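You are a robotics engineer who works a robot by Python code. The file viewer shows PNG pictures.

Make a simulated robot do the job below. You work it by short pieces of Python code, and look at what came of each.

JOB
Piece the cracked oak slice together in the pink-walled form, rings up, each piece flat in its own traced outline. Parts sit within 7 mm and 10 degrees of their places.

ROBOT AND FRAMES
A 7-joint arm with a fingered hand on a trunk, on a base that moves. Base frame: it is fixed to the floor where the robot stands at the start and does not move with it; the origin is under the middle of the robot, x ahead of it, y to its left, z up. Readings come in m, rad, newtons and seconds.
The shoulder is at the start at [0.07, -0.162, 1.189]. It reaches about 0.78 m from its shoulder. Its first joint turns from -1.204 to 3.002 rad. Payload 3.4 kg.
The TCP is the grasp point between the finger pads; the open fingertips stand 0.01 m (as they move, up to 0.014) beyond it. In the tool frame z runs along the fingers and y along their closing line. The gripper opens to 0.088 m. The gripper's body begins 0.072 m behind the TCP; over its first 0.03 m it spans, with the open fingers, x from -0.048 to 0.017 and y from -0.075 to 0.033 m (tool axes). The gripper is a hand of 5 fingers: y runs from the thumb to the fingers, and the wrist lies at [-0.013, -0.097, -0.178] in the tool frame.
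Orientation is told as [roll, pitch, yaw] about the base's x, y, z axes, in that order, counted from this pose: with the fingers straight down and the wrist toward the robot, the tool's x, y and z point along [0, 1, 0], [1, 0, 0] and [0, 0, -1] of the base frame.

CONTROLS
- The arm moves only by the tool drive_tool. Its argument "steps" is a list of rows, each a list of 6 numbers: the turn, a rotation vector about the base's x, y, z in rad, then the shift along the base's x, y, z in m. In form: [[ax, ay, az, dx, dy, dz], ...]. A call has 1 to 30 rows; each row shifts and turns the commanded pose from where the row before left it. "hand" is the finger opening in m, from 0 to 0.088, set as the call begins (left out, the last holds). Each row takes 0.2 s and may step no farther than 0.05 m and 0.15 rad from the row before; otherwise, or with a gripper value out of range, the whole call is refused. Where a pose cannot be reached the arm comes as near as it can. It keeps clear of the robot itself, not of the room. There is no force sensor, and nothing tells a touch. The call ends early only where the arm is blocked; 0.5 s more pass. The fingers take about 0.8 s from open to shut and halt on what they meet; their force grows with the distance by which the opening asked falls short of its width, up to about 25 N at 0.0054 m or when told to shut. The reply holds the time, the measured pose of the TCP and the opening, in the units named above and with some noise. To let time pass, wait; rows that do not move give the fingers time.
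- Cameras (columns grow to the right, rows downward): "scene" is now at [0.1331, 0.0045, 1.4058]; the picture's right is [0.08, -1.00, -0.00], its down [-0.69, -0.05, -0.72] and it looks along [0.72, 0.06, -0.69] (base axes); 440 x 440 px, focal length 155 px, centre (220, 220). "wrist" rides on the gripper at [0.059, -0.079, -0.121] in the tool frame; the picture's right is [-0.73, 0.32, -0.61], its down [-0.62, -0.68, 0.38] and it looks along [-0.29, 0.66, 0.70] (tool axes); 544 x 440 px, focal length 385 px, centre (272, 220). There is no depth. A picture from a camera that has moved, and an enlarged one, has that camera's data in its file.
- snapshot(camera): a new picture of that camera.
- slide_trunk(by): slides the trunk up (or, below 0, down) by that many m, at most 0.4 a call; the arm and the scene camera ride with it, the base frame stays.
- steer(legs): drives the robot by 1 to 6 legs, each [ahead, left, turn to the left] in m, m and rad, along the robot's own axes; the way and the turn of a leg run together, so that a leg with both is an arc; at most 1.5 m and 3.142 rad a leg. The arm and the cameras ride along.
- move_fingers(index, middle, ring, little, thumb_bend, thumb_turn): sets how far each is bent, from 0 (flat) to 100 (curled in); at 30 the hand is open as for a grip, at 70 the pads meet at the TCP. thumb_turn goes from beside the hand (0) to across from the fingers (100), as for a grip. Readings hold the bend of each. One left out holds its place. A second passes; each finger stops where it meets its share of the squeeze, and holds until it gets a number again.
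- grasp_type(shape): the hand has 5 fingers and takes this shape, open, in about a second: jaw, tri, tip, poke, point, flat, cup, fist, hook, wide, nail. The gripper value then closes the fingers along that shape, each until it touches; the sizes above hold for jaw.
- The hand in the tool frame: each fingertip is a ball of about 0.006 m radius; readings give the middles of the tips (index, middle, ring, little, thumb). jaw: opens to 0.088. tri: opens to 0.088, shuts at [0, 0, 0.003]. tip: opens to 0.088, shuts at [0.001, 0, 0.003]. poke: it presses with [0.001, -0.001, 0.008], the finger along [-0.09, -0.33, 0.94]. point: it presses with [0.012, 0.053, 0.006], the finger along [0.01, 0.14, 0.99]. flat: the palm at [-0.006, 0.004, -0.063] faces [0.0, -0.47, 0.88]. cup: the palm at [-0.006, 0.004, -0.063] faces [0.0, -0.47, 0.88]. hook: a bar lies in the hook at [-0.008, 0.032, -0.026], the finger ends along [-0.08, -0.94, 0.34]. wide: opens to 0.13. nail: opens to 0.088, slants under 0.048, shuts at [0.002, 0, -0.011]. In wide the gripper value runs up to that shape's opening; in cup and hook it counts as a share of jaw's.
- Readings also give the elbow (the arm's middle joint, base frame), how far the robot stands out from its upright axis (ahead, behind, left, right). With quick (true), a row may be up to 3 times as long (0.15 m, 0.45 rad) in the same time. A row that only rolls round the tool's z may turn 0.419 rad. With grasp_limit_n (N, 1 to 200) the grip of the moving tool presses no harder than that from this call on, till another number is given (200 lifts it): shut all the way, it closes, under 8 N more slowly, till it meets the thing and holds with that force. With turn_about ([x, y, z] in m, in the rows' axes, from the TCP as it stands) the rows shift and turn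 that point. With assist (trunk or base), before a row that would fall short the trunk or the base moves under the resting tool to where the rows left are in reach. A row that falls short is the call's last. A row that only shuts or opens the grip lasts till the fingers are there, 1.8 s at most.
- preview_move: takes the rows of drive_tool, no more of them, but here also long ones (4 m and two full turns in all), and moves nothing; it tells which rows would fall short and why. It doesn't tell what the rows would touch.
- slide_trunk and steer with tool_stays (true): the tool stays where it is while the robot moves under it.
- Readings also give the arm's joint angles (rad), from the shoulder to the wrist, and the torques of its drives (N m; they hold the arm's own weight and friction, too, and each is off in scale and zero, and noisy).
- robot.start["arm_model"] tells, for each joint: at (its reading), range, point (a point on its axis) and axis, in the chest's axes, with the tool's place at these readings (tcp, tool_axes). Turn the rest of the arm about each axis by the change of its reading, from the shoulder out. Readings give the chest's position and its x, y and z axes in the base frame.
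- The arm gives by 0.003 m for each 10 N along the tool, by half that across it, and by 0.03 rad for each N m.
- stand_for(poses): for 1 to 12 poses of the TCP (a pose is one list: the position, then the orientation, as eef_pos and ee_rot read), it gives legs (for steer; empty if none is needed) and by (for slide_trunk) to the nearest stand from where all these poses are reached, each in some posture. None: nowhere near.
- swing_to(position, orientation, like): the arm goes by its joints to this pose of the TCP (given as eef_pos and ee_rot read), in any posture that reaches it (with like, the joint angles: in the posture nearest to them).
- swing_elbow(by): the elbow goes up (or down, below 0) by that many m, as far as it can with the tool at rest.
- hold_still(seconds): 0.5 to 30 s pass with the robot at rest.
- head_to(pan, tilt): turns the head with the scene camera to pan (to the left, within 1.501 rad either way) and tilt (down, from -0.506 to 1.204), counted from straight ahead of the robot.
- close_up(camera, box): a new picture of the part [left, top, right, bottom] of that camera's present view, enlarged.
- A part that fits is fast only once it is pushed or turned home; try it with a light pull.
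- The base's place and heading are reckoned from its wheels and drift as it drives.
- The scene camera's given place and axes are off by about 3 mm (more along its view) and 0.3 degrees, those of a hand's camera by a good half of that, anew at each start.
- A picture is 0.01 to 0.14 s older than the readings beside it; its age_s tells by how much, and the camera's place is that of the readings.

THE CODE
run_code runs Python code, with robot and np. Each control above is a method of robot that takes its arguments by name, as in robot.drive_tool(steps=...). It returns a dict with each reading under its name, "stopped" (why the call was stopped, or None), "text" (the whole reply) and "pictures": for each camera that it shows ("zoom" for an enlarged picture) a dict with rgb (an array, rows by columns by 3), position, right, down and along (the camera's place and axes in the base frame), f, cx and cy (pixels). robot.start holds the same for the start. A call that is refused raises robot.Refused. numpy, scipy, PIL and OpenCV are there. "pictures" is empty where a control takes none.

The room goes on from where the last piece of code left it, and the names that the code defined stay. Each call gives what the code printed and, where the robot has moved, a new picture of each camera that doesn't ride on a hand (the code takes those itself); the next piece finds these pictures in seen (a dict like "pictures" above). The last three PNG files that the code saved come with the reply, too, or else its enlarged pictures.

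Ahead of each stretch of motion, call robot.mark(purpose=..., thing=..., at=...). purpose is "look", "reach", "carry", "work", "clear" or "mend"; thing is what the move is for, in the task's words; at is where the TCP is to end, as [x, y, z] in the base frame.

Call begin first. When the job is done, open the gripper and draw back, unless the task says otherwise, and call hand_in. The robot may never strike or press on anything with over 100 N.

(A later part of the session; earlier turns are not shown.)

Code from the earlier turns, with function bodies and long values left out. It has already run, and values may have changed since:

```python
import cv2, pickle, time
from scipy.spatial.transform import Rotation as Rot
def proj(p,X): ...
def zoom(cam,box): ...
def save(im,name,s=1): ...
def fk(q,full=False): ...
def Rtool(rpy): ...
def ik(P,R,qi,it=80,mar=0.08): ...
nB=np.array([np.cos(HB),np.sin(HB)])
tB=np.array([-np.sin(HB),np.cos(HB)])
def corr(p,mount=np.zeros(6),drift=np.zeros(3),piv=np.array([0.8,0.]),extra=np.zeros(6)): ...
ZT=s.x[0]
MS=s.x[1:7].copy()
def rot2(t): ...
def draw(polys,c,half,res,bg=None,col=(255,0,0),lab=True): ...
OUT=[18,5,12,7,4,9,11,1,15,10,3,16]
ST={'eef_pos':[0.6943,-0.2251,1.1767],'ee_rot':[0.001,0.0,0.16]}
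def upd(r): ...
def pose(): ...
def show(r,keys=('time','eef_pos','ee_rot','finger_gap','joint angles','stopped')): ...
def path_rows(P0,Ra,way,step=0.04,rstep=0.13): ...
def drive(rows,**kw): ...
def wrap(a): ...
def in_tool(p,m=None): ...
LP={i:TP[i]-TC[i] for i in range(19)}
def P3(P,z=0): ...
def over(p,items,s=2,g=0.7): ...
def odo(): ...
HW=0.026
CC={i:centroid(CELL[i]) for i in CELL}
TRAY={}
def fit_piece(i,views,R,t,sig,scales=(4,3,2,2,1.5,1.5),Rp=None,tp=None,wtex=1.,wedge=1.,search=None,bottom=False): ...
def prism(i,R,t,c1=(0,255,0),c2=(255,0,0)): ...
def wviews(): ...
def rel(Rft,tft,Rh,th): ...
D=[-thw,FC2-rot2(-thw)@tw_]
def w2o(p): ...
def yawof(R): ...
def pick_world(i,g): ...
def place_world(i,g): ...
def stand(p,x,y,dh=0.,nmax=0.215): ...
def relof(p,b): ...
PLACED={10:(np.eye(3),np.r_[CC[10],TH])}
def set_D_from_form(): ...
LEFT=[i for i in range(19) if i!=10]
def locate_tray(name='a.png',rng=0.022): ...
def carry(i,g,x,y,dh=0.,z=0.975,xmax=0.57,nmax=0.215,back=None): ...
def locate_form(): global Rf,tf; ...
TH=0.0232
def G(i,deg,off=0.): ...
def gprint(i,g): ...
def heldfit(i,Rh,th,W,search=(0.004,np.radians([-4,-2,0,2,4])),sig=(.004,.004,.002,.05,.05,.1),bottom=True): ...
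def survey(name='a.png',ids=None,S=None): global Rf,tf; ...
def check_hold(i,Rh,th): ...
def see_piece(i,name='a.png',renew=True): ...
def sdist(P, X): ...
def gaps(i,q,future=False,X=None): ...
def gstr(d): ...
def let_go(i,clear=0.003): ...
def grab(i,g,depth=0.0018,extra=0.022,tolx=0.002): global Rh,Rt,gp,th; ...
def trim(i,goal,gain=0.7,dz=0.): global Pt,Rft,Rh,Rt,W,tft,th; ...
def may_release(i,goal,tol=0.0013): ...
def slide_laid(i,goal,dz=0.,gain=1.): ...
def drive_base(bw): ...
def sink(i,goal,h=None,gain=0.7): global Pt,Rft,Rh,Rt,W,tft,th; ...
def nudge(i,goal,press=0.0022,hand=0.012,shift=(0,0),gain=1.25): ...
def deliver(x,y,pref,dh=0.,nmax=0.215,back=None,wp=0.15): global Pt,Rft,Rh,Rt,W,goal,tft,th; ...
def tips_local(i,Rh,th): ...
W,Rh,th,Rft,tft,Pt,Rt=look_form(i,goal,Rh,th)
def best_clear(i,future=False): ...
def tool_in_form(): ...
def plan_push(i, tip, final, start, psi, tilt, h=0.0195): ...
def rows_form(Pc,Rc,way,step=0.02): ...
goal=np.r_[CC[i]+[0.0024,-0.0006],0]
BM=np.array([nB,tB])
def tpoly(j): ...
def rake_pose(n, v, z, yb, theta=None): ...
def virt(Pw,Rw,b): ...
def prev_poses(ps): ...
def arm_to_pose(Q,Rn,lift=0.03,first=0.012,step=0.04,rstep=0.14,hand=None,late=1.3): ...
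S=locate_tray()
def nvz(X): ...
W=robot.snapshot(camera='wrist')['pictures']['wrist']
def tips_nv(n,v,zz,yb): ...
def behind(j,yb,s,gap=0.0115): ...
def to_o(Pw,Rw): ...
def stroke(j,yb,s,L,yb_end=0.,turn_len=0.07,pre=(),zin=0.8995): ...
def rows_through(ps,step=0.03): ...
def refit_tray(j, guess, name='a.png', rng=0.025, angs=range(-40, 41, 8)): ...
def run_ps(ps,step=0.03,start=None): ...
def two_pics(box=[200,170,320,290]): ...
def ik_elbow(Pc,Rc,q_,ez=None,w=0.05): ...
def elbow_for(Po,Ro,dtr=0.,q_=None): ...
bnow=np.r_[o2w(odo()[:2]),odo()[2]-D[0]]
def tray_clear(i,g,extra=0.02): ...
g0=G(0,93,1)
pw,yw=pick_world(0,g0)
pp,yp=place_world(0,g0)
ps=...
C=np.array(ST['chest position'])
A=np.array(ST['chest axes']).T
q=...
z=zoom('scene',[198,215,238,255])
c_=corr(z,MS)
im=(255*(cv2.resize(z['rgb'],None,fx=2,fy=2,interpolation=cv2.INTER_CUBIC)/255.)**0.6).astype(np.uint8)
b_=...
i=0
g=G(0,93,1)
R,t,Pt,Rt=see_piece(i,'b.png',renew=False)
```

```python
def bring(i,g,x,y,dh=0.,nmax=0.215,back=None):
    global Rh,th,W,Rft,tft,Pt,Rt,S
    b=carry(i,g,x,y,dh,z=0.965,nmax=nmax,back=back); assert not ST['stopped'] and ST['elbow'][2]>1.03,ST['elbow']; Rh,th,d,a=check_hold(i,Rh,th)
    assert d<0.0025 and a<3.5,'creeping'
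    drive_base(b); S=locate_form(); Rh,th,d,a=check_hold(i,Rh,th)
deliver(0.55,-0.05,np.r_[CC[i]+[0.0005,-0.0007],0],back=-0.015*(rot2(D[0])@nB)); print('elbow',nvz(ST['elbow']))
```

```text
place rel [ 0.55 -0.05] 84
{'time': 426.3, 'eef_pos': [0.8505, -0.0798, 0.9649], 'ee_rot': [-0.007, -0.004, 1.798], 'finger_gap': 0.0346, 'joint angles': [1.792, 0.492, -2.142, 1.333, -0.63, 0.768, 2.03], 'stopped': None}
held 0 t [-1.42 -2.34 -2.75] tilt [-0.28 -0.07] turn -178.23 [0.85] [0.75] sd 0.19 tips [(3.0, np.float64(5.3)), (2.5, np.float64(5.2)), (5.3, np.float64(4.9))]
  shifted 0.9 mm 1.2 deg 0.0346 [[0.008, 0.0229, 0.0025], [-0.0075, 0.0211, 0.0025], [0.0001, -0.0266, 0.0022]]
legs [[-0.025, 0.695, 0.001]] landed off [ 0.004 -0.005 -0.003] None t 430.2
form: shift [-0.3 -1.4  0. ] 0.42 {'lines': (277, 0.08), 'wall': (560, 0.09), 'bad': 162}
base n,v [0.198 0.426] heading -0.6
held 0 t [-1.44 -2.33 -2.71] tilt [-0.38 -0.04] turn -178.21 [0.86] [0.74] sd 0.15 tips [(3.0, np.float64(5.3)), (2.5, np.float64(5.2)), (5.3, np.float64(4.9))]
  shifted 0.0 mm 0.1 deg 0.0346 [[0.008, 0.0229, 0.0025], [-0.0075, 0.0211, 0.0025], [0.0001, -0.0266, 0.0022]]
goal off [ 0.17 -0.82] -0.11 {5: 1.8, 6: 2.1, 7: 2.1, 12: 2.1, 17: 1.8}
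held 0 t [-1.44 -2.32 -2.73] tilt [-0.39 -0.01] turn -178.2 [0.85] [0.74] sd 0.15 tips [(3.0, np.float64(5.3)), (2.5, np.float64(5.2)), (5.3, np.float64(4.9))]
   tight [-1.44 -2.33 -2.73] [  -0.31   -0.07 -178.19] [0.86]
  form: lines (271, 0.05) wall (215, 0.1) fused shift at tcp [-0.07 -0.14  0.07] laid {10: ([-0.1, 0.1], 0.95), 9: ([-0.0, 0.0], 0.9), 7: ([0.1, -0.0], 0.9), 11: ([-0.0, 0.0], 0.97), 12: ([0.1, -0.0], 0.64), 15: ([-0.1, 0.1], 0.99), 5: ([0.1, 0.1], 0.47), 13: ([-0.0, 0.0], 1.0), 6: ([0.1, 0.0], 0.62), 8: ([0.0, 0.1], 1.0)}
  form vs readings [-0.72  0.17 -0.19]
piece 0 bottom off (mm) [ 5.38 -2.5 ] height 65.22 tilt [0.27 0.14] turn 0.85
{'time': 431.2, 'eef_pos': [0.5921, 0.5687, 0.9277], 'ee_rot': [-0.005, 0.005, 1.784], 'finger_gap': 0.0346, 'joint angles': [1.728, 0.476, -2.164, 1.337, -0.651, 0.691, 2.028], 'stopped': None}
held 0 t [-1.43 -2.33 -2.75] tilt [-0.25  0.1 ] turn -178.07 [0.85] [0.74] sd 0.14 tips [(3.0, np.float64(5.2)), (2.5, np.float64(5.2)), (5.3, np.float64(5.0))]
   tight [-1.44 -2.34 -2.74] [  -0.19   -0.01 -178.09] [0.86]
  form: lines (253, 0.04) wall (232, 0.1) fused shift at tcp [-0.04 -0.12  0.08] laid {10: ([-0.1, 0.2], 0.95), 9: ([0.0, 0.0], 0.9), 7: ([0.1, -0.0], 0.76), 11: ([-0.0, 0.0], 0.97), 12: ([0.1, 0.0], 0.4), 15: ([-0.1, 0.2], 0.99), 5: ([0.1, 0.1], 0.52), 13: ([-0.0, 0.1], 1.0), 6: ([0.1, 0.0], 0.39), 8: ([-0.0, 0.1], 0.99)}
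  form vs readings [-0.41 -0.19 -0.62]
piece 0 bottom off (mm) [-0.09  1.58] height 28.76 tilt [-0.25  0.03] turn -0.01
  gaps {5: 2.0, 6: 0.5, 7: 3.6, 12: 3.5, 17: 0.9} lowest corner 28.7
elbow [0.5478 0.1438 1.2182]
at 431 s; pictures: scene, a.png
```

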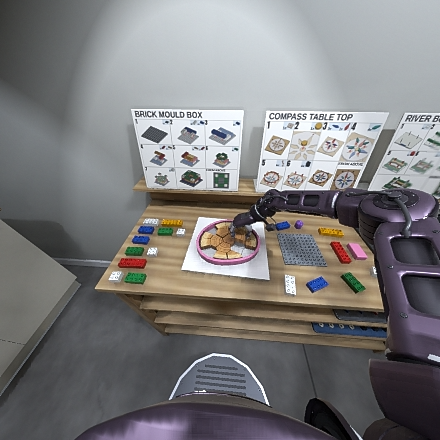

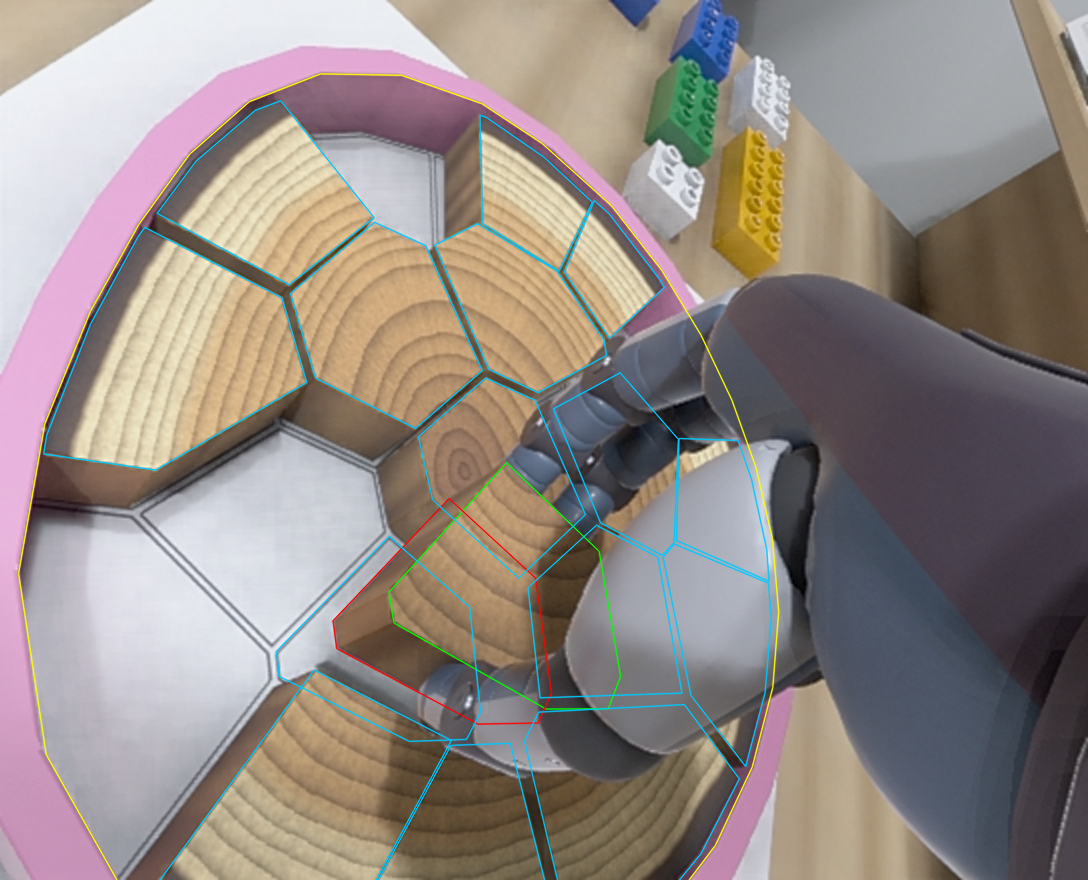

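```python
def state(i):
    Rp_,tp_=rel(Rft,tft,Rh,th); X=(P3(LP[i],-TH)@Rp_.T+tp_); return tp_-TH*Rp_[:,2],X[:,2].min(),gaps(i,None,X=X[:,:2])
def enter(i,goal,need=0.0008,tries=3):
    rim=HW if i in OUT else TH
    for k in range(tries+1):
        bot,low,gs=state(i)
        if min(gs.values())>=need: break
        if k==tries: print('NOT CENTRED'); return False
        trim(i,goal,0.75,dz=-max(0,low-rim-0.0022))
    sink(i,goal,gain=0.5); return True
if enter(i,goal,0.001) and may_release(i,goal,0.0018): print(let_go(i))
```

```text
trim [ 0.28 -1.15 -3.26] 0.01
held 0 t [-1.43 -2.34 -2.77] tilt [-0.22  0.08] turn -178.07 [0.85] [0.74] sd 0.15 tips [(3.0, np.float64(5.3)), (2.5, np.float64(5.2)), (5.3, np.float64(5.0))]
   tight [-1.44 -2.34 -2.76] [  -0.09   -0.01 -178.07] [0.86]
  form: lines (249, 0.04) wall (252, 0.1) fused shift at tcp [-0.05 -0.11  0.06] laid {10: ([-0.1, 0.2], 0.95), 9: ([0.0, 0.0], 0.9), 7: ([0.1, -0.0], 0.76), 11: ([-0.0, 0.0], 0.97), 12: ([0.1, 0.0], 0.4), 15: ([-0.1, 0.2], 0.99), 5: ([0.0, 0.1], 0.52), 13: ([-0.0, 0.1], 1.0), 6: ([0.1, 0.0], 0.37), 8: ([-0.0, 0.1], 0.99)}
  form vs readings [-0.4   1.02 -0.06]
piece 0 bottom off (mm) [-0.37  0.64] height 26.16 tilt [-0.25 -0.07] turn -0.02
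  gaps {5: 2.2, 6: 1.4, 7: 2.7, 12: 2.9, 17: 1.7} lowest corner 26.0
corr [ 0.18 -0.32]
{'time': 432.8, 'eef_pos': [0.5933, 0.5674, 0.9115], 'ee_rot': [-0.005, 0.005, 1.785], 'finger_gap': 0.0346, 'joint angles': [1.688, 0.473, -2.159, 1.312, -0.653, 0.681, 2.0], 'stopped': None}
held 0 t [-1.61 -2.07 -2.23] tilt [-0.03 -0.43] turn -178.51 [0.85] [0.74] sd 0.26 tips [(2.7, np.float64(4.9)), (2.4, np.float64(5.2)), (5.6, np.float64(4.2))]
   tight [-1.43 -2.42 -2.76] [  -0.02   -0.09 -178.49] [0.86]
  form: lines (238, 0.04) wall (235, 0.1) fused shift at tcp [-0.   -0.14  0.1 ] laid {10: ([-0.1, 0.3], 0.95), 9: ([-0.0, -0.0], 0.9), 7: ([0.1, -0.0], 0.67), 11: ([-0.1, 0.0], 0.97), 12: ([0.1, 0.1], 0.37), 15: ([-0.1, 0.3], 1.0), 5: ([0.1, 0.1], 0.55), 13: ([-0.0, 0.1], 1.0), 6: ([0.1, 0.1], 0.34), 8: ([-0.0, 0.2], 1.0)}
  form vs readings [-0.14  0.08  0.13]
piece 0 bottom off (mm) [ 0.47 -0.03] height 12.58 tilt [-0.13 -0.18] turn 0.43
  release height 13.3
  gaps {5: 1.3, 6: 2.0, 7: 1.8, 12: 1.9, 17: 1.3} lowest corner 12.5
434.2 0.0513 [[0.0065, 0.0323, 0.003], [-0.0068, 0.0334, 0.0027], [0.001, -0.0305, 0.0029]]
  form: lines (201, 0.04) wall (237, 0.1) fused shift at tcp [-0.03 -0.09  0.  ] laid {10: ([-0.1, 0.1], 0.95), 9: ([0.0, 0.0], 0.9), 7: ([0.1, -0.2], 0.64), 11: ([-0.0, 0.1], 0.97), 12: ([0.2, 0.0], 0.3), 15: ([-0.1, 0.1], 1.0), 5: ([0.0, 0.1], 0.53), 13: ([0.0, 0.0], 1.0), 6: ([0.1, 3.2], 0.42), 8: ([-0.0, 0.2], 0.98)}
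settled [0.86] [0.93]
piece 0 bottom off (mm) [-4.19  0.39] height -0.95 tilt [0.24 0.13] turn 3.59
piece 0 bottom off (mm) [-4.4  -0.26] height -0.09 tilt [-0.  0.] turn 3.58
  gaps {2: -3.4, 4: -1.5, 5: 6.0, 6: 1.1, 7: 2.0, 12: 5.3, 17: 4.2}
True
at 434 s; pictures: scene, a.png
```

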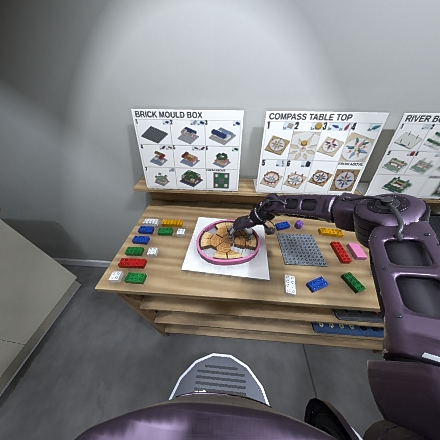

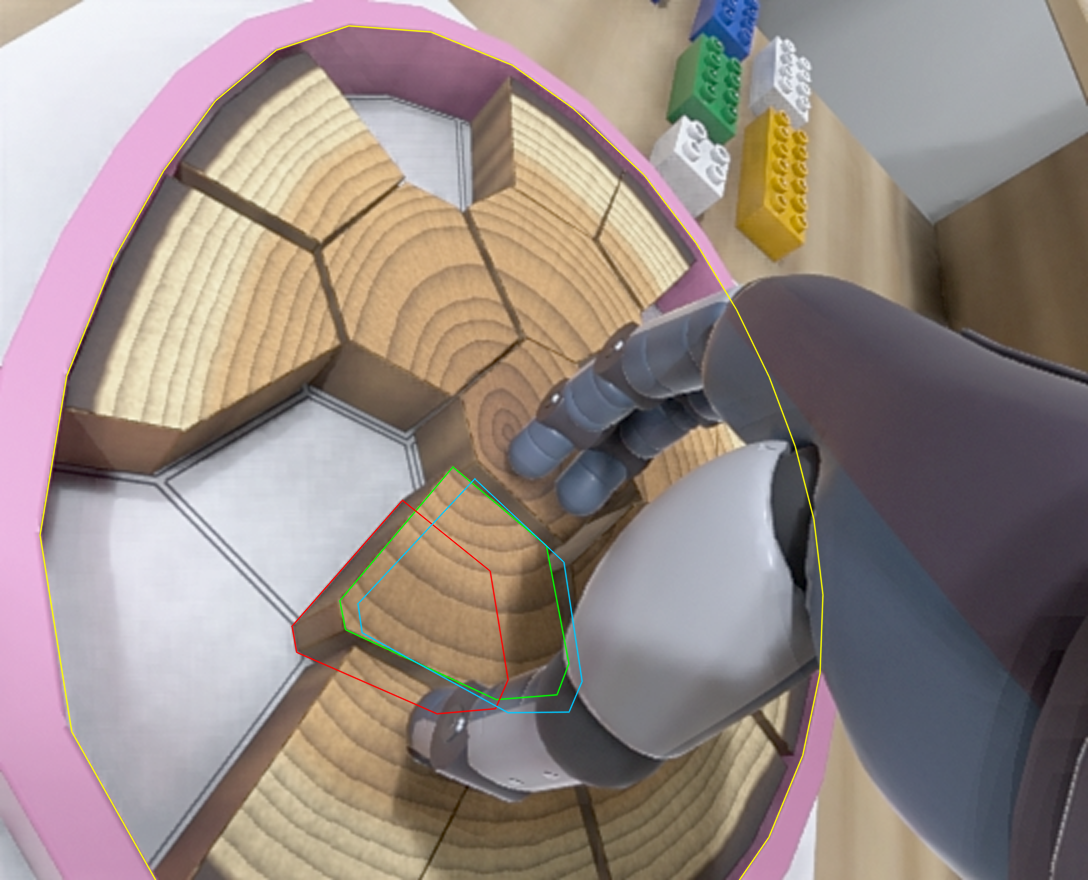

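```python
PLACED[6]=(PLACED[6][0],PLACED[6][1]+[0.0001,0.0031,0])
goal=np.r_[CC[i]+[0.001,-0.0006],0]; print(gstr(gaps(i,goal,True)))
nudge(i,goal,gain=1.3)
```

```text
{2: 3.1, 4: 2.3, 5: 1.0, 6: 4.9, 7: 2.2, 12: 1.9, 17: 0.9}
{'time': 436.2, 'eef_pos': [0.5965, 0.5639, 0.9115], 'ee_rot': [-0.003, 0.0, 1.699], 'finger_gap': 0.0101, 'joint angles': [1.705, 0.483, -2.192, 1.346, -0.656, 0.607, 2.077], 'stopped': None}
  form: lines (217, 0.04) wall (200, 0.1) fused shift at tcp [-0.04 -0.11 -0.01] laid {10: ([-0.1, 0.0], 0.95), 9: ([0.0, 0.0], 0.9), 7: ([0.1, 0.3], 0.83), 11: ([-0.0, 0.1], 0.97), 12: ([0.3, -0.0], 0.61), 5: ([0.1, 0.0], 0.66), 13: ([-0.1, 0.1], 1.0), 6: ([0.3, 1.5], 0.61), 8: ([0.8, 1.8], 1.0)}
laid [0.78] [0.46] tcp in form [  9.5 -51.2  32.8] tip bottoms [23.9, 23.5, 24.7]
piece 0 bottom off (mm) [-1.49  3.87] height -0.01 tilt [-0.  0.] turn 0.52
  gaps {2: -0.3, 4: 3.5, 5: 3.8, 6: 0.5, 7: 6.7, 12: 7.0, 17: 0.3}
at 436 s; pictures: scene, a.png
```

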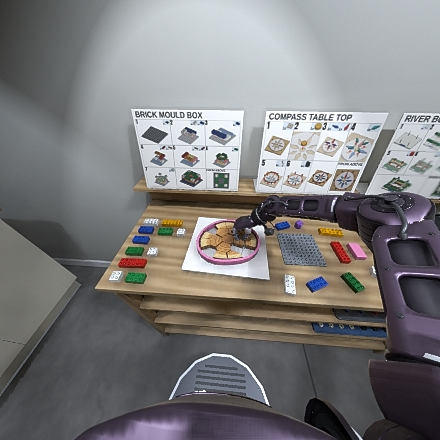

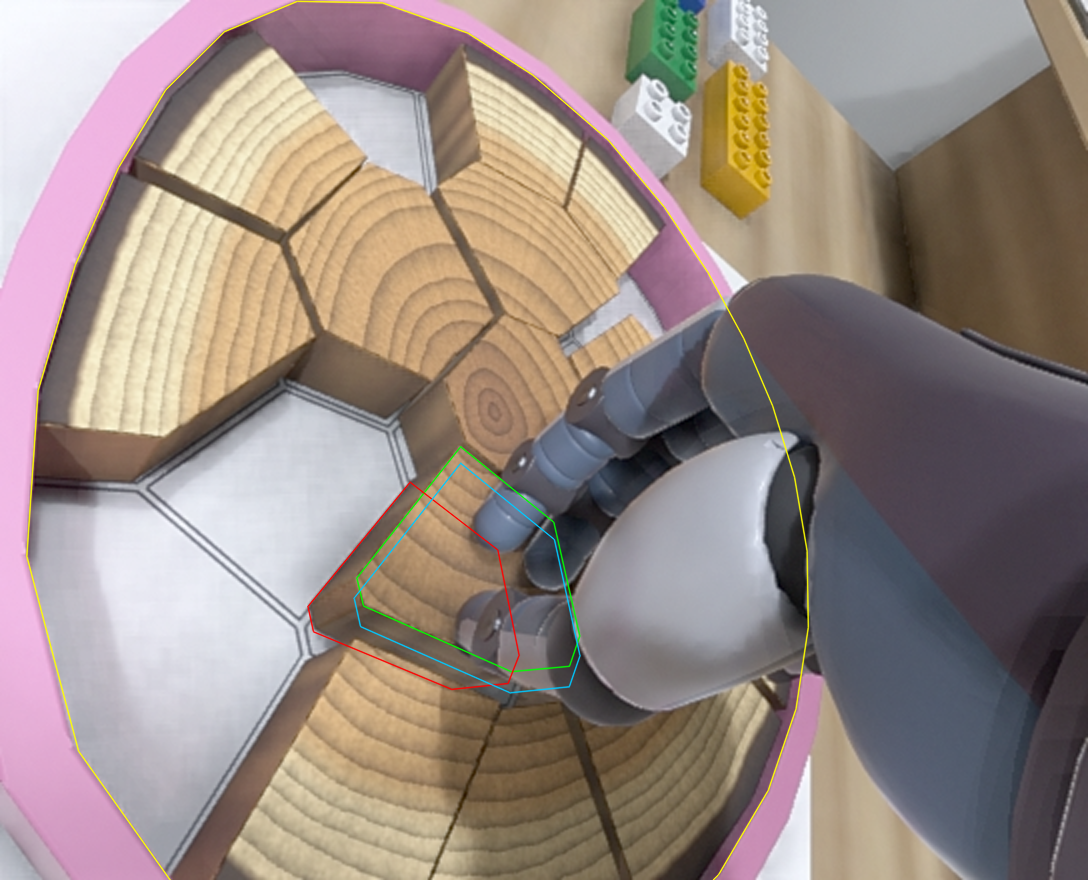

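```python
PLACED[6]=(PLACED[6][0],PLACED[6][1]+[0.0003,0.0015,0]); PLACED[8]=(PLACED[8][0],PLACED[8][1]+[0.0008,0.0018,0])
S=survey('b.png')
for j in (3,1): best_clear(j)
for j in (2,4): best_clear(j,True)
```

```text
form (200, 0.07) (542, 0.1)
10 off   1.4   1.3 turn  -0.5  moved -0.1  0.1 [0.98] [0.96] 
18 off   1.8  -1.1 turn  -0.5  moved  0.1  0.1 [0.95] [0.76] 
 9 off  -0.4  -0.9 turn   0.2  moved -0.0  0.1 [0.97] [0.91] 
 7 off  -0.8  -0.5 turn   0.2  moved -0.2  0.5 [0.95] [0.96] 
11 off  -0.4   1.9 turn  -0.9  moved -0.1  0.1 [0.97] [1.0] 
12 off  -2.0  -2.4 turn   0.0  moved  0.3  0.1 [0.97] [0.65] 
16 off   2.6  -1.7 turn  -0.8  moved -0.0  0.1 [0.96] [0.98] 
15 off   1.6   1.6 turn  -0.1  moved -0.9  0.8 [0.99] [0.99] 
 5 off   0.1  -2.5 turn  -1.5  moved  0.1  0.2 [0.95] [0.22] NOT SEEN
13 off  -1.2   0.3 turn   0.5  moved -0.1  0.1 [0.98] [1.0] 
 6 off  -0.9   4.1 turn   1.3  moved -0.1  0.1 [0.95] [1.0] 
17 off   0.6  -1.0 turn  -1.8  moved  0.0  0.0 [0.89] [0.37] NOT SEEN
14 off   3.9  -0.4 turn  -1.6  moved  0.1  0.3 [0.98] [1.0] 
 8 off   0.1   2.6 turn   1.0  moved -0.1  0.0 [0.98] [1.0] 
 0 off  -1.7   4.0 turn   0.4  moved -0.2  0.2 [0.83] [0.63] 
3 best at [ 1.5 -0.6] -0.7 {8: 1.2, 10: 2.5, 14: 1.3, 16: 3.5, 'wall': 1.1}
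1 best at [0.4 1. ] -0.9 {8: 1.2, 11: 1.3, 13: 1.7, 15: 2.9, 'wall': 1.1}
2 best at [-1.3 -0.1] 0.4 {0: 0.8, 4: 1.5, 6: 5.1, 9: 0.9, 13: 2.3}
4 best at [-0.1 -0.1] 0.1 {0: 3.5, 2: 2.1, 7: 1.3, 9: 1.4, 'wall': 1.3}
at 436 s; pictures: b.png
```

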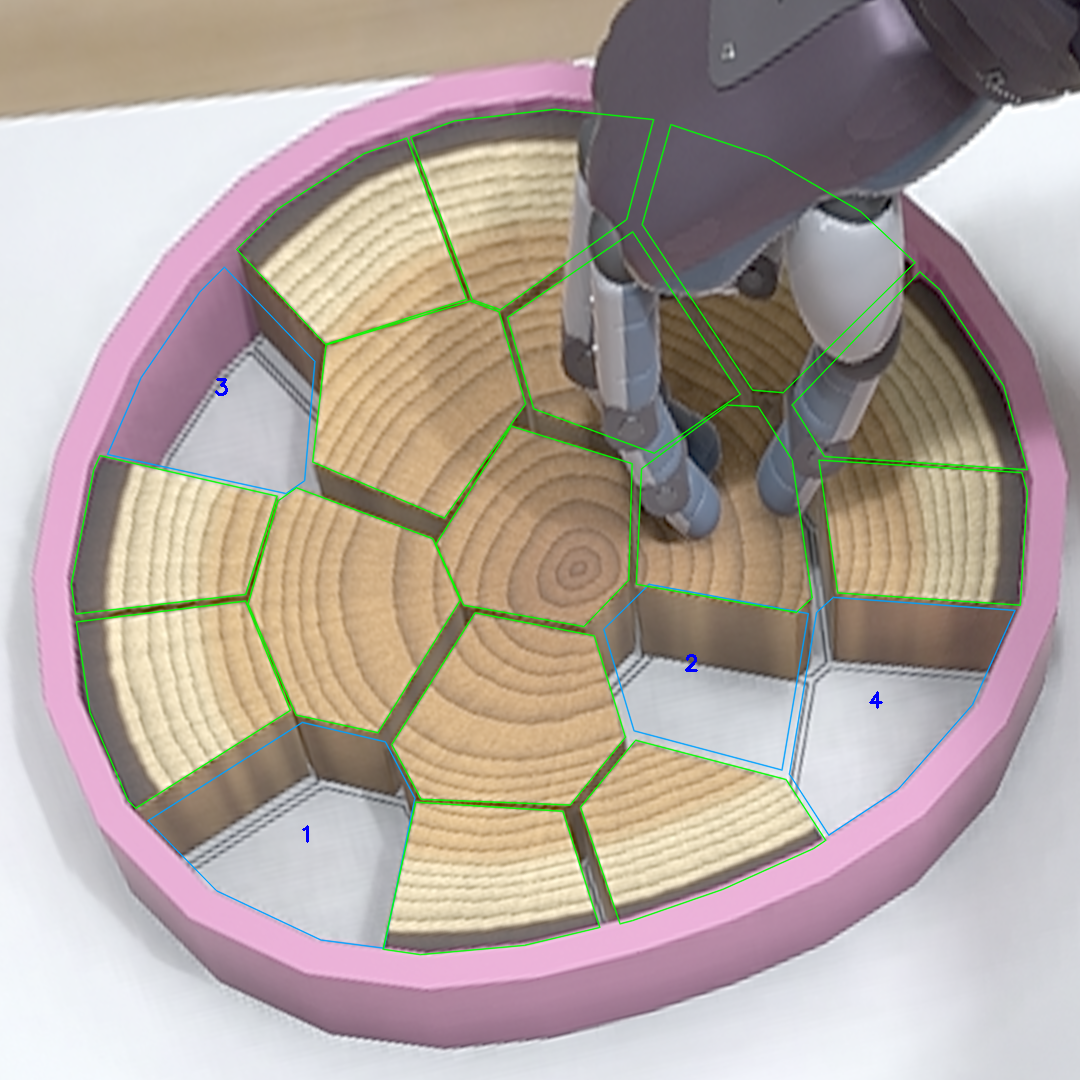

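```python
goal=np.r_[CC[i]+[0.0014,-0.0004],0]; print(gstr(gaps(i,goal,True)))
slide_laid(i,goal,gain=1.25)
```

```text
{2: 3.4, 4: 2.8, 5: 0.6, 6: 6.1, 7: 1.7, 12: 1.9, 17: 0.5}
{'time': 437.3, 'eef_pos': [0.6016, 0.5616, 0.9117], 'ee_rot': [-0.004, -0.011, 1.691], 'finger_gap': 0.0133, 'joint angles': [1.696, 0.496, -2.182, 1.33, -0.648, 0.618, 2.061], 'stopped': None}
  form: lines (242, 0.05) wall (170, 0.11) fused shift at tcp [-0.03 -0.1   0.12] laid {10: ([-0.0, 0.1], 0.96), 9: ([-0.0, -0.0], 0.9), 7: ([0.3, -0.6], 0.9), 11: ([-0.0, -0.1], 0.97), 12: ([-0.0, -0.0], 0.71), 15: ([-0.1, 0.1], 1.0), 5: ([0.1, 0.2], 0.42), 13: ([-0.0, 0.0], 1.0), 6: ([0.1, -0.0], 0.72), 8: ([0.0, 0.1], 1.0)}
laid [0.8] [0.58] tcp in form [ 13.3 -55.3  33.3] tip bottoms [23.4, 23.7, 25.3]
piece 0 bottom off (mm) [1.07 2.22] height -0.04 tilt [-0.  0.] turn 0.11
  gaps {2: 2.6, 4: 4.3, 5: 1.1, 6: 3.6, 7: 4.4, 12: 4.3, 17: -0.8}
at 437 s; pictures: scene, a.png
```

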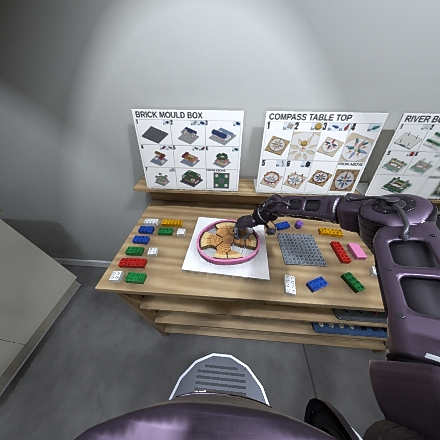

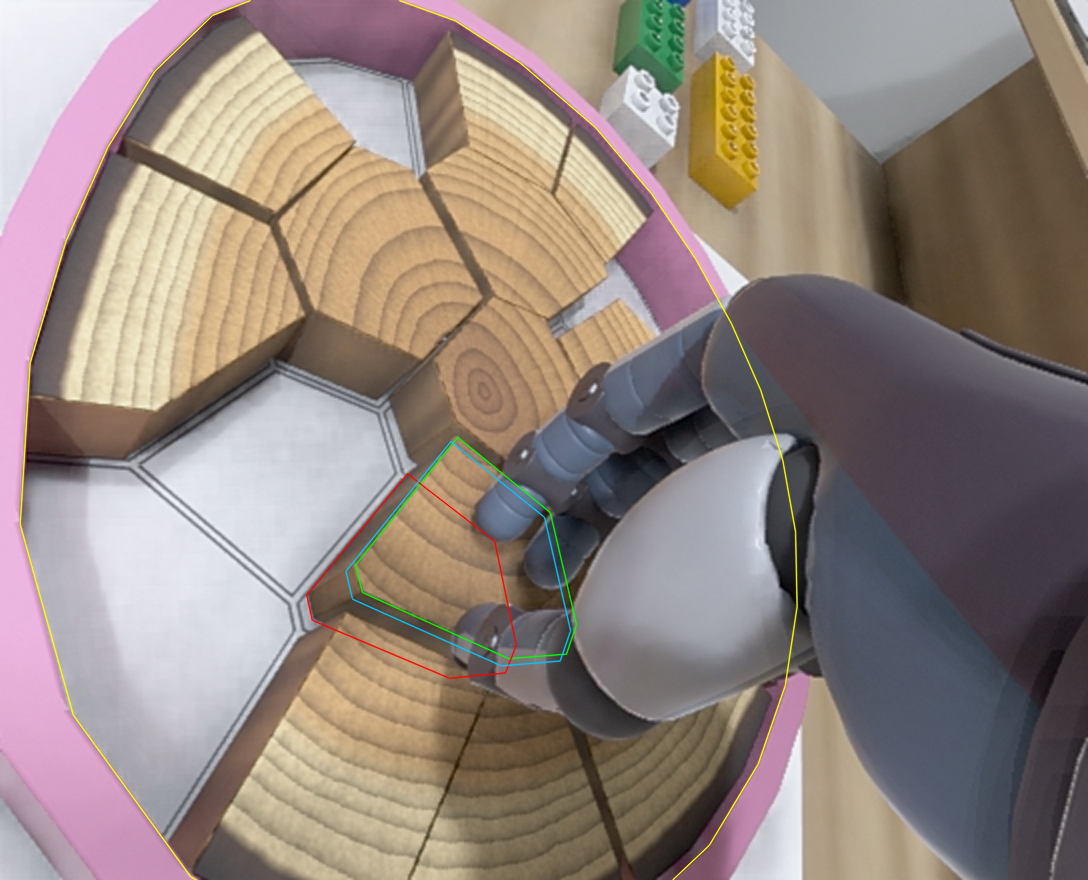

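```python
set_D_from_form(); g4=G(4,76,-8.5); gprint(4,g4); tray_clear(4,g4)
pw,yw=pick_world(4,g4); b=stand(pw,0.54,-0.18); print(relof(pw,b),np.degrees(wrap(yw-b[2])),b[:2]@nB,b[:2]@tB)
ph=pw-0.015*np.array([-np.sin(yw),np.cos(yw)])-0.02*np.array([np.cos(yw),np.sin(yw)])
Q,Rn=virt(np.r_[ph,ZT+0.10],Rtool([0,0,yw]),b)
C=np.array(ST['chest position']); A=np.array(ST['chest axes']).T; P,R=pose()
qa,ok=ik(A.T@(P+[0,0,0.07]-C),A.T@R,np.array(ST['joint angles']),mar=0.02)
qb,ok2=ik(A.T@(Q-C),A.T@Rn,np.array([2.0,0.3,-2.35,1.6,1.5,-1.35,2.3]),mar=0.04); print(ok,ok2,np.round(qa,2),np.round(qb,2))
HP=np.array([[0,0.013,0.009],[0,-0.013,0.009],[0.0625,-0.087,-0.129],[-0.048,0.033,-0.07],[0.02,0.05,-0.04]])
for s in np.linspace(0,1,11):
    p,Rr,pts,ax=fk(qa+s*(qb-qa),True); X=np.array([nvz(C+A@(p+Rr@h)) for h in HP]); print(round(s,1),'tcp',nvz(C+A@p),'max n',X[:,0].max(),'min z',X[:,2].min(),'tilt',round(np.degrees(np.arccos(-(A@Rr)[2,2]))),'elbow',nvz(C+A@pts[3]))
for zz,da in((0.885,0),(0.885,-0.1),(0.885,-0.2)):
    Q2,R2=virt(np.r_[pw,zz],Rtool([0,0,yw+da]),b); print(ik(A.T@(Q2-C),A.T@R2,qb,mar=0.02))
save(draw({j:tpoly(j) for j in LEFT},[0.80,-0.40],0.25,0.001,None,(0,160,255),True),'a.png')
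```

```text
4 place   76 pick  -59 wedge  7.4 margin  7 off  -8 w 43 skew -1.0 wall -15 [ 4.  4. 10.]
[([0.762, -0.515], {}), ([0.75, -0.521], {}), ([0.728, -0.446], {})]
[ 0.54 -0.18] -68.25720770168077 0.20196857037689897 -0.302193291030851
True True [ 1.85  0.52 -2.18  1.39 -0.63  0.71  2.14] [ 2.08  0.36 -2.41  1.75  1.52 -1.37  2.44]
0.0 tcp [0.7507 0.3691 0.9817] max n 0.8044 min z 0.9725 tilt 1 elbow [0.537  0.1314 1.2506]
0.1 tcp [0.7658 0.4083 1.006 ] max n 0.8213 min z 0.9946 tilt 12 elbow [0.5376 0.1355 1.2569]
0.2 tcp [0.7855 0.4327 1.0295] max n 0.8392 min z 1.0169 tilt 21 elbow [0.5379 0.1396 1.2631]
0.3 tcp [0.8074 0.4417 1.0473] max n 0.8548 min z 1.0344 tilt 28 elbow [0.538  0.1437 1.2694]
0.4 tcp [0.8278 0.4361 1.056 ] max n 0.8645 min z 1.0436 tilt 33 elbow [0.5379 0.1479 1.2758]
0.5 tcp [0.8422 0.4182 1.0542] max n 0.8759 min z 1.0427 tilt 35 elbow [0.5376 0.152  1.2821]
0.6 tcp [0.846  0.3908 1.0429] max n 0.8834 min z 1.0326 tilt 33 elbow [0.537  0.1562 1.2885]
0.7 tcp [0.8358 0.3573 1.0255] max n 0.8748 min z 1.0162 tilt 29 elbow [0.5363 0.1603 1.2948]
0.8 tcp [0.8097 0.3216 1.0068] max n 0.8486 min z 0.9981 tilt 21 elbow [0.5353 0.1645 1.3012]
0.9 tcp [0.7684 0.287  0.9925] max n 0.8062 min z 0.9834 tilt 12 elbow [0.5342 0.1687 1.3075]
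code191:10: RuntimeWarning: invalid value encountered in arccos
  p,Rr,pts,ax=fk(qa+s*(qb-qa),True); X=np.array([nvz(C+A@(p+Rr@h)) for h in HP]); print(round(s,1),'tcp',nvz(C+A@p),'max n',X[:,0].max(),'min z',X[:,2].min(),'tilt',round(np.degrees(np.arccos(-(A@Rr)[2,2]))),'elbow',nvz(C+A@pts[3]))
Traceback (most recent call last):
  File "code191", line 10, in <module>
    p,Rr,pts,ax=fk(qa+s*(qb-qa),True); X=np.array([nvz(C+A@(p+Rr@h)) for h in HP]); print(round(s,1),'tcp',nvz(C+A@p),'max n',X[:,0].max(),'min z',X[:,2].min(),'tilt',round(np.degrees(np.arccos(-(A@Rr)[2,2]))),'elbow',nvz(C+A@pts[3]))
                                                                                                                                                                       ~~~~~^^^^^^^^^^^^^^^^^^^^^^^^^^^^^^^^^^^^^
ValueError: cannot convert float NaN to integer
at 437 s; pictures: none, as the robot has not moved
```

```python
robot.mark(purpose='clear',thing='oak piece 0',at=[*map(float,P+[0,0,0.07])])
nO=np.r_[rot2(D[0])@nB,0]; P,R=pose()
show(drive(path_rows(P,R,[(P+[0,0,0.012],R),(P+[0,0,0.04]-0.015*nO,R),(P+[0,0,0.07]-0.055*nO,R)],step=0.03)))
ph=ph-0.025*nB; Q,Rn=virt(np.r_[ph,ZT+0.10],Rtool([0,0,yw]),b); C=np.array(ST['chest position']); A=np.array(ST['chest axes']).T
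qa=np.array(ST['joint angles']); qb,ok2=ik(A.T@(Q-C),A.T@Rn,qb,mar=0.04); assert ok2
mx=max(nvz(C+A@(p+Rr@h))[0] for s in np.linspace(0,1,11) for p,Rr in [fk(qa+s*(qb-qa))] for h in HP); print('max n',mx,np.round(qb,2)); assert mx<0.86
i,g=4,g4; robot.mark(purpose='reach',thing='oak piece 4',at=[*map(float,w2o(pw)),float(ZT)])
r=upd(robot.swing_to(position=[float(x) for x in Q],orientation=[0.,0.,float(wrap(yawof(Rn@Rtool([0,0,0]).T)))],like=[float(x) for x in qb])); show(r); print('elbow',nvz(r['elbow']),np.round(np.array(r['eef_pos'])-Q,4))
S=survey('b.png')
for j in (3,1): best_clear(j)
for j in (2,4): best_clear(j,True)
```

```text
{'time': 439.0, 'eef_pos': [0.549, 0.5408, 0.9784], 'ee_rot': [-0.003, -0.004, 1.692], 'finger_gap': 0.0132, 'joint angles': [1.988, 0.597, -2.316, 1.716, -0.707, 0.517, 2.279], 'stopped': None}
max n 0.8414 [ 2.12  0.38 -2.42  1.87  1.51 -1.37  2.52]
{'time': 442.6, 'eef_pos': [0.5834, 0.4343, 0.9885], 'ee_rot': [-0.002, 0.0, -0.853], 'finger_gap': 0.0132, 'joint angles': [2.138, 0.367, -2.445, 1.876, 1.525, -1.354, 2.519], 'stopped': None}
elbow [0.5237 0.172  1.3284] [-0.0001 -0.0007  0.0008]
form (192, 0.06) (641, 0.09)
10 off   1.5   1.2 turn  -0.6  moved  0.0 -0.0 [0.98] [0.96] 
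18 off   1.8  -1.0 turn  -0.4  moved  0.0  0.0 [0.95] [1.0] 
 9 off  -0.3  -0.9 turn   0.2  moved  0.0 -0.0 [0.97] [0.91] 
 7 off  -0.8  -1.1 turn  -0.0  moved -0.0 -0.6 [0.96] [0.99] 
11 off  -0.4   1.9 turn  -0.9  moved  0.0 -0.1 [0.97] [1.0] 
12 off  -2.1  -2.5 turn   0.0  moved -0.1 -0.1 [0.97] [0.99] 
16 off   2.7  -1.7 turn  -0.8  moved  0.0 -0.0 [0.96] [0.98] 
15 off   1.6   1.6 turn  -0.1  moved  0.0 -0.0 [0.99] [0.99] 
 5 off   0.0  -2.7 turn  -1.5  moved  0.0  0.0 [0.98] [0.98] 
13 off  -1.2   0.3 turn   0.5  moved  0.0 -0.0 [0.98] [1.0] 
 6 off  -0.9   4.0 turn   1.3  moved  0.0 -0.0 [0.97] [1.0] 
17 off   1.2  -0.7 turn  -0.7  moved  0.5  0.3 [0.97] [1.0] 
14 off   3.9  -0.4 turn  -1.6  moved  0.0 -0.0 [0.98] [1.0] 
 8 off   0.2   2.6 turn   1.0  moved  0.0 -0.0 [0.98] [1.0] 
 0 off   0.6   0.8 turn   0.2  moved -0.5 -1.4 [0.96] [1.0] 
3 best at [ 1.5 -0.7] -0.8 {8: 1.2, 10: 2.5, 14: 1.3, 16: 3.5, 'wall': 1.1}
1 best at [0.4 1. ] -0.9 {8: 1.2, 11: 1.3, 13: 1.7, 15: 2.9, 'wall': 1.2}
2 best at [0.3 0.3] 0.2 {0: 2.2, 4: 2.3, 6: 3.6, 9: 2.3, 13: 2.3}
4 best at [-0.1 -0.1] 0.0 {0: 3.0, 2: 2.1, 7: 1.4, 9: 1.4, 'wall': 1.4}
at 443 s; pictures: scene, b.png
```

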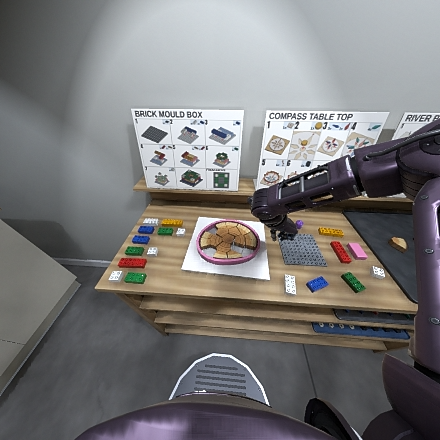

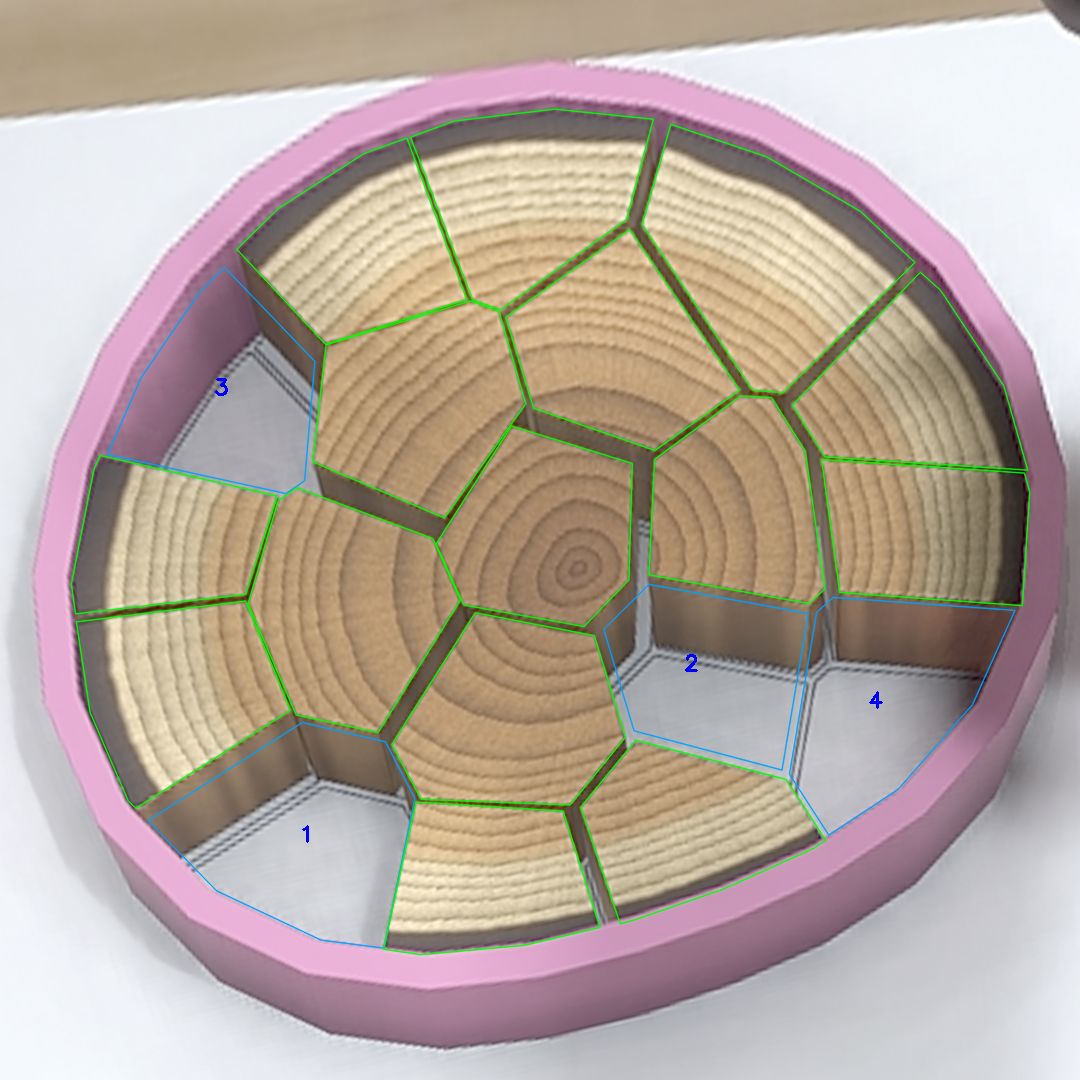

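```python
set_D_from_form(); drive_base(b); S=locate_tray(); R,t,Pt,Rt=see_piece(i); print(np.round(t-Pt,3), relof(t[:2],odo()))
```

```text
legs [[0.008, -0.728, 0.01]] landed off [-0.001  0.005 -0.001] None t 446.9
tray: seen [1, 2, 4] resid [0.1 0.2 0.1] drift change [-1.3  6.2] 0.57
base n,v [ 0.202 -0.298] heading -0.6
seen 4 [ 0.1 -1.   0.1] [0.95] [0.98]
  edges [-0.09  0.12  0.3 ] [(87, 0.01), (18, -0.01)]
  texture renewed
[ 0.056  0.014 -0.1  ] [ 0.5502 -0.1773]
at 447 s; pictures: scene, a.png
```

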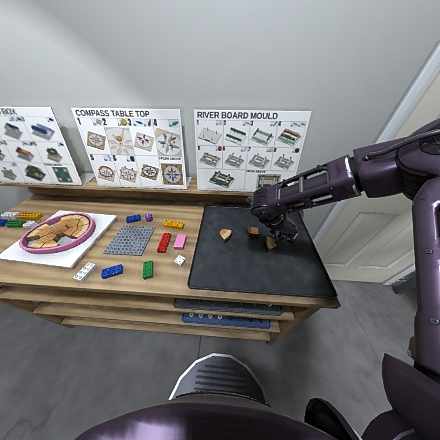

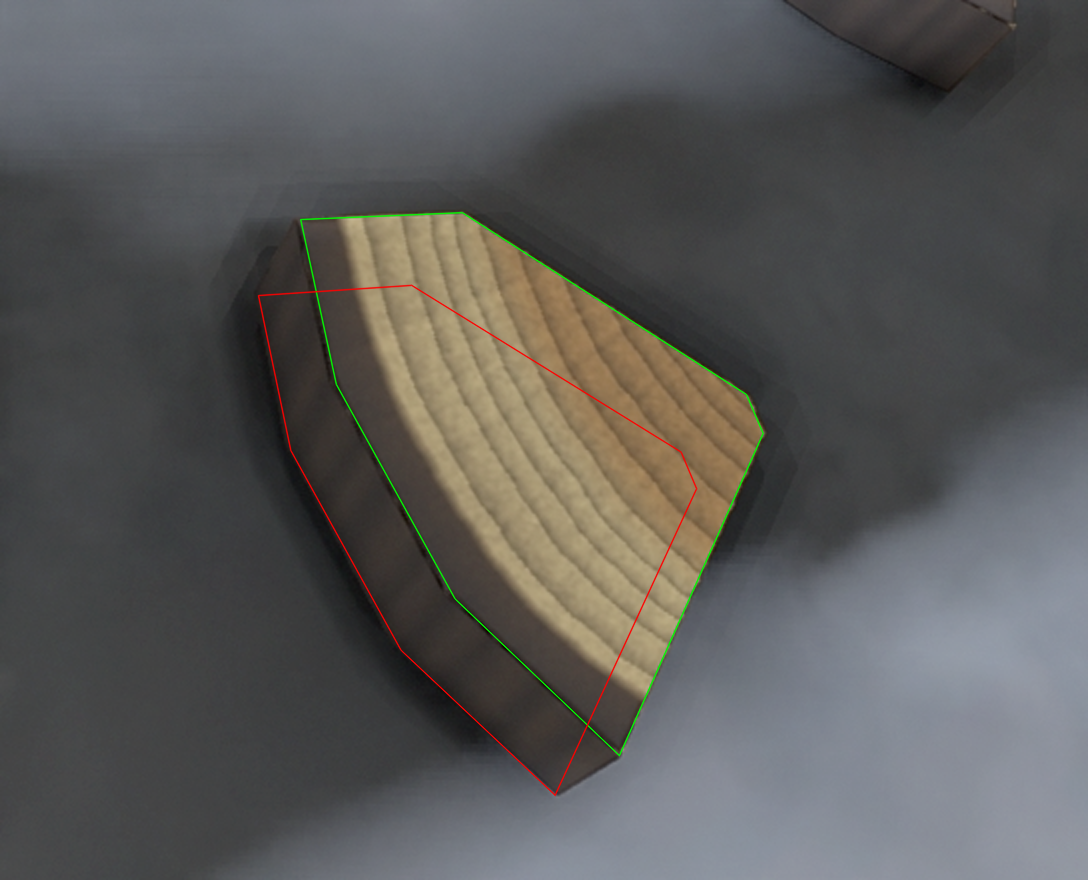

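```python
grab(i,g,depth=0.0028,extra=0.022,tolx=0.0016); print(tips_local(i,Rh,th), np.round((g['tips']-CC[i])*1e3,1))
```

```text
{'time': 448.6, 'eef_pos': [0.8827, -0.2376, 0.8847], 'ee_rot': [0.003, 0.0, -0.836], 'finger_gap': 0.065, 'joint angles': [1.838, 0.288, -2.496, 1.553, 1.396, -1.216, 2.48], 'stopped': None}
grip point in tool [ 0.23 -1.34 -2.18] {'ncc': [1.0], 'vis': [0.9], 'edge': [(67, -0.01), (35, 0.02)], 'sd': array([0.06, 0.07, 0.11, 0.12, 0.13, 0.12])}
451.0 0.0427 [[0.0074, 0.0106, 0.0025], [-0.0073, 0.0105, 0.003], [0.0003, -0.0428, 0.0029]]
weak fit [0.31] wider search
held 4 t [14.95 -8.51 -0.91] tilt [-0.26 -0.07] turn 175.27 [0.82] [0.79] sd 0.22 tips [(-0.5, np.float64(3.4)), (2.2, np.float64(3.8)), (6.5, np.float64(3.7))]
[[  9.1  18.4]
 [ 23.8  17.1]
 [ 11.8 -35.4]] [[  8.2  25.2]
 [ 21.3  23. ]
 [  1.3 -30.1]]
at 451 s; pictures: scene, a.png
```

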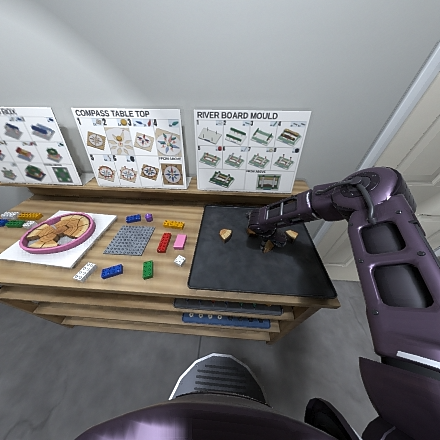

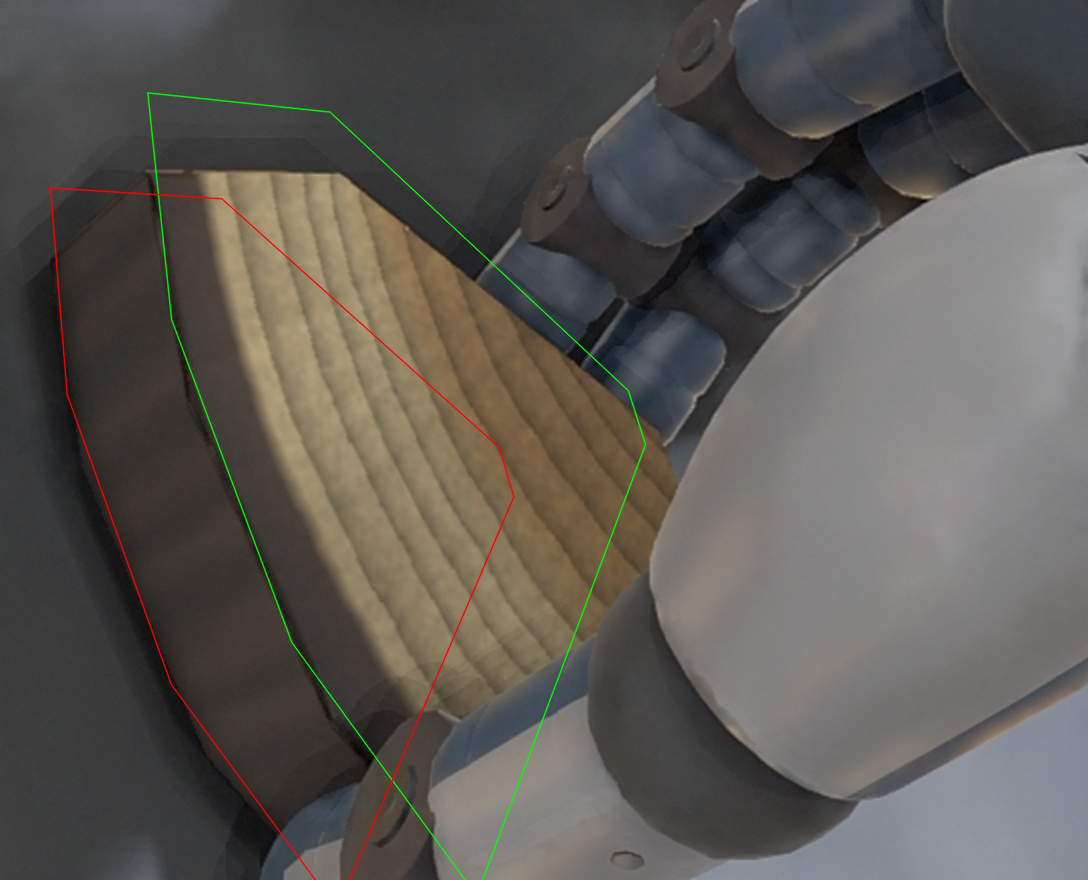

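```python
W=wviews(); R0=Rot.from_euler('z',np.radians(166.5-175.27)).as_matrix()@Rh
v=[[in_tool(W[0]),in_tool(W[-1]),in_tool(W[2])]]
best=None
for dx in(0.004,0.008,0.012):
    for a in(-3,0,3):
        R_,t_,inf=fit_piece(i,v,Rot.from_euler('z',np.radians(a)).as_matrix()@R0,np.array([dx,-0.012,-0.002]),(.004,.004,.002,.02,.02,.1),search=(0.003,),bottom=True)
        if inf['ncc'] and(best is None or inf['ncc'][0]>best[0]): best=(inf['ncc'][0],R_,t_)
print(best[0]); Rh,th=heldfit(i,best[1],best[2],W); print(tips_local(i,Rh,th),ST['bend'],ST['finger_gap'])
save(over(in_tool(W[0]),prism(i,Rh,th)),'a.png')
```

```text
0.99
held 4 t [  9.96 -13.02  -3.  ] tilt [0.01 0.26] turn 170.91 [0.99] [0.8] sd 0.14 tips [(3.5, np.float64(5.4)), (3.5, np.float64(5.9)), (5.3, np.float64(6.0))]
[[  6.3  22.9]
 [ 20.8  20.5]
 [  4.8 -30.9]] [65.0, 66.0, 96.0, 97.0, 36.0, 99.0] 0.0427
at 451 s; pictures: a.png
```

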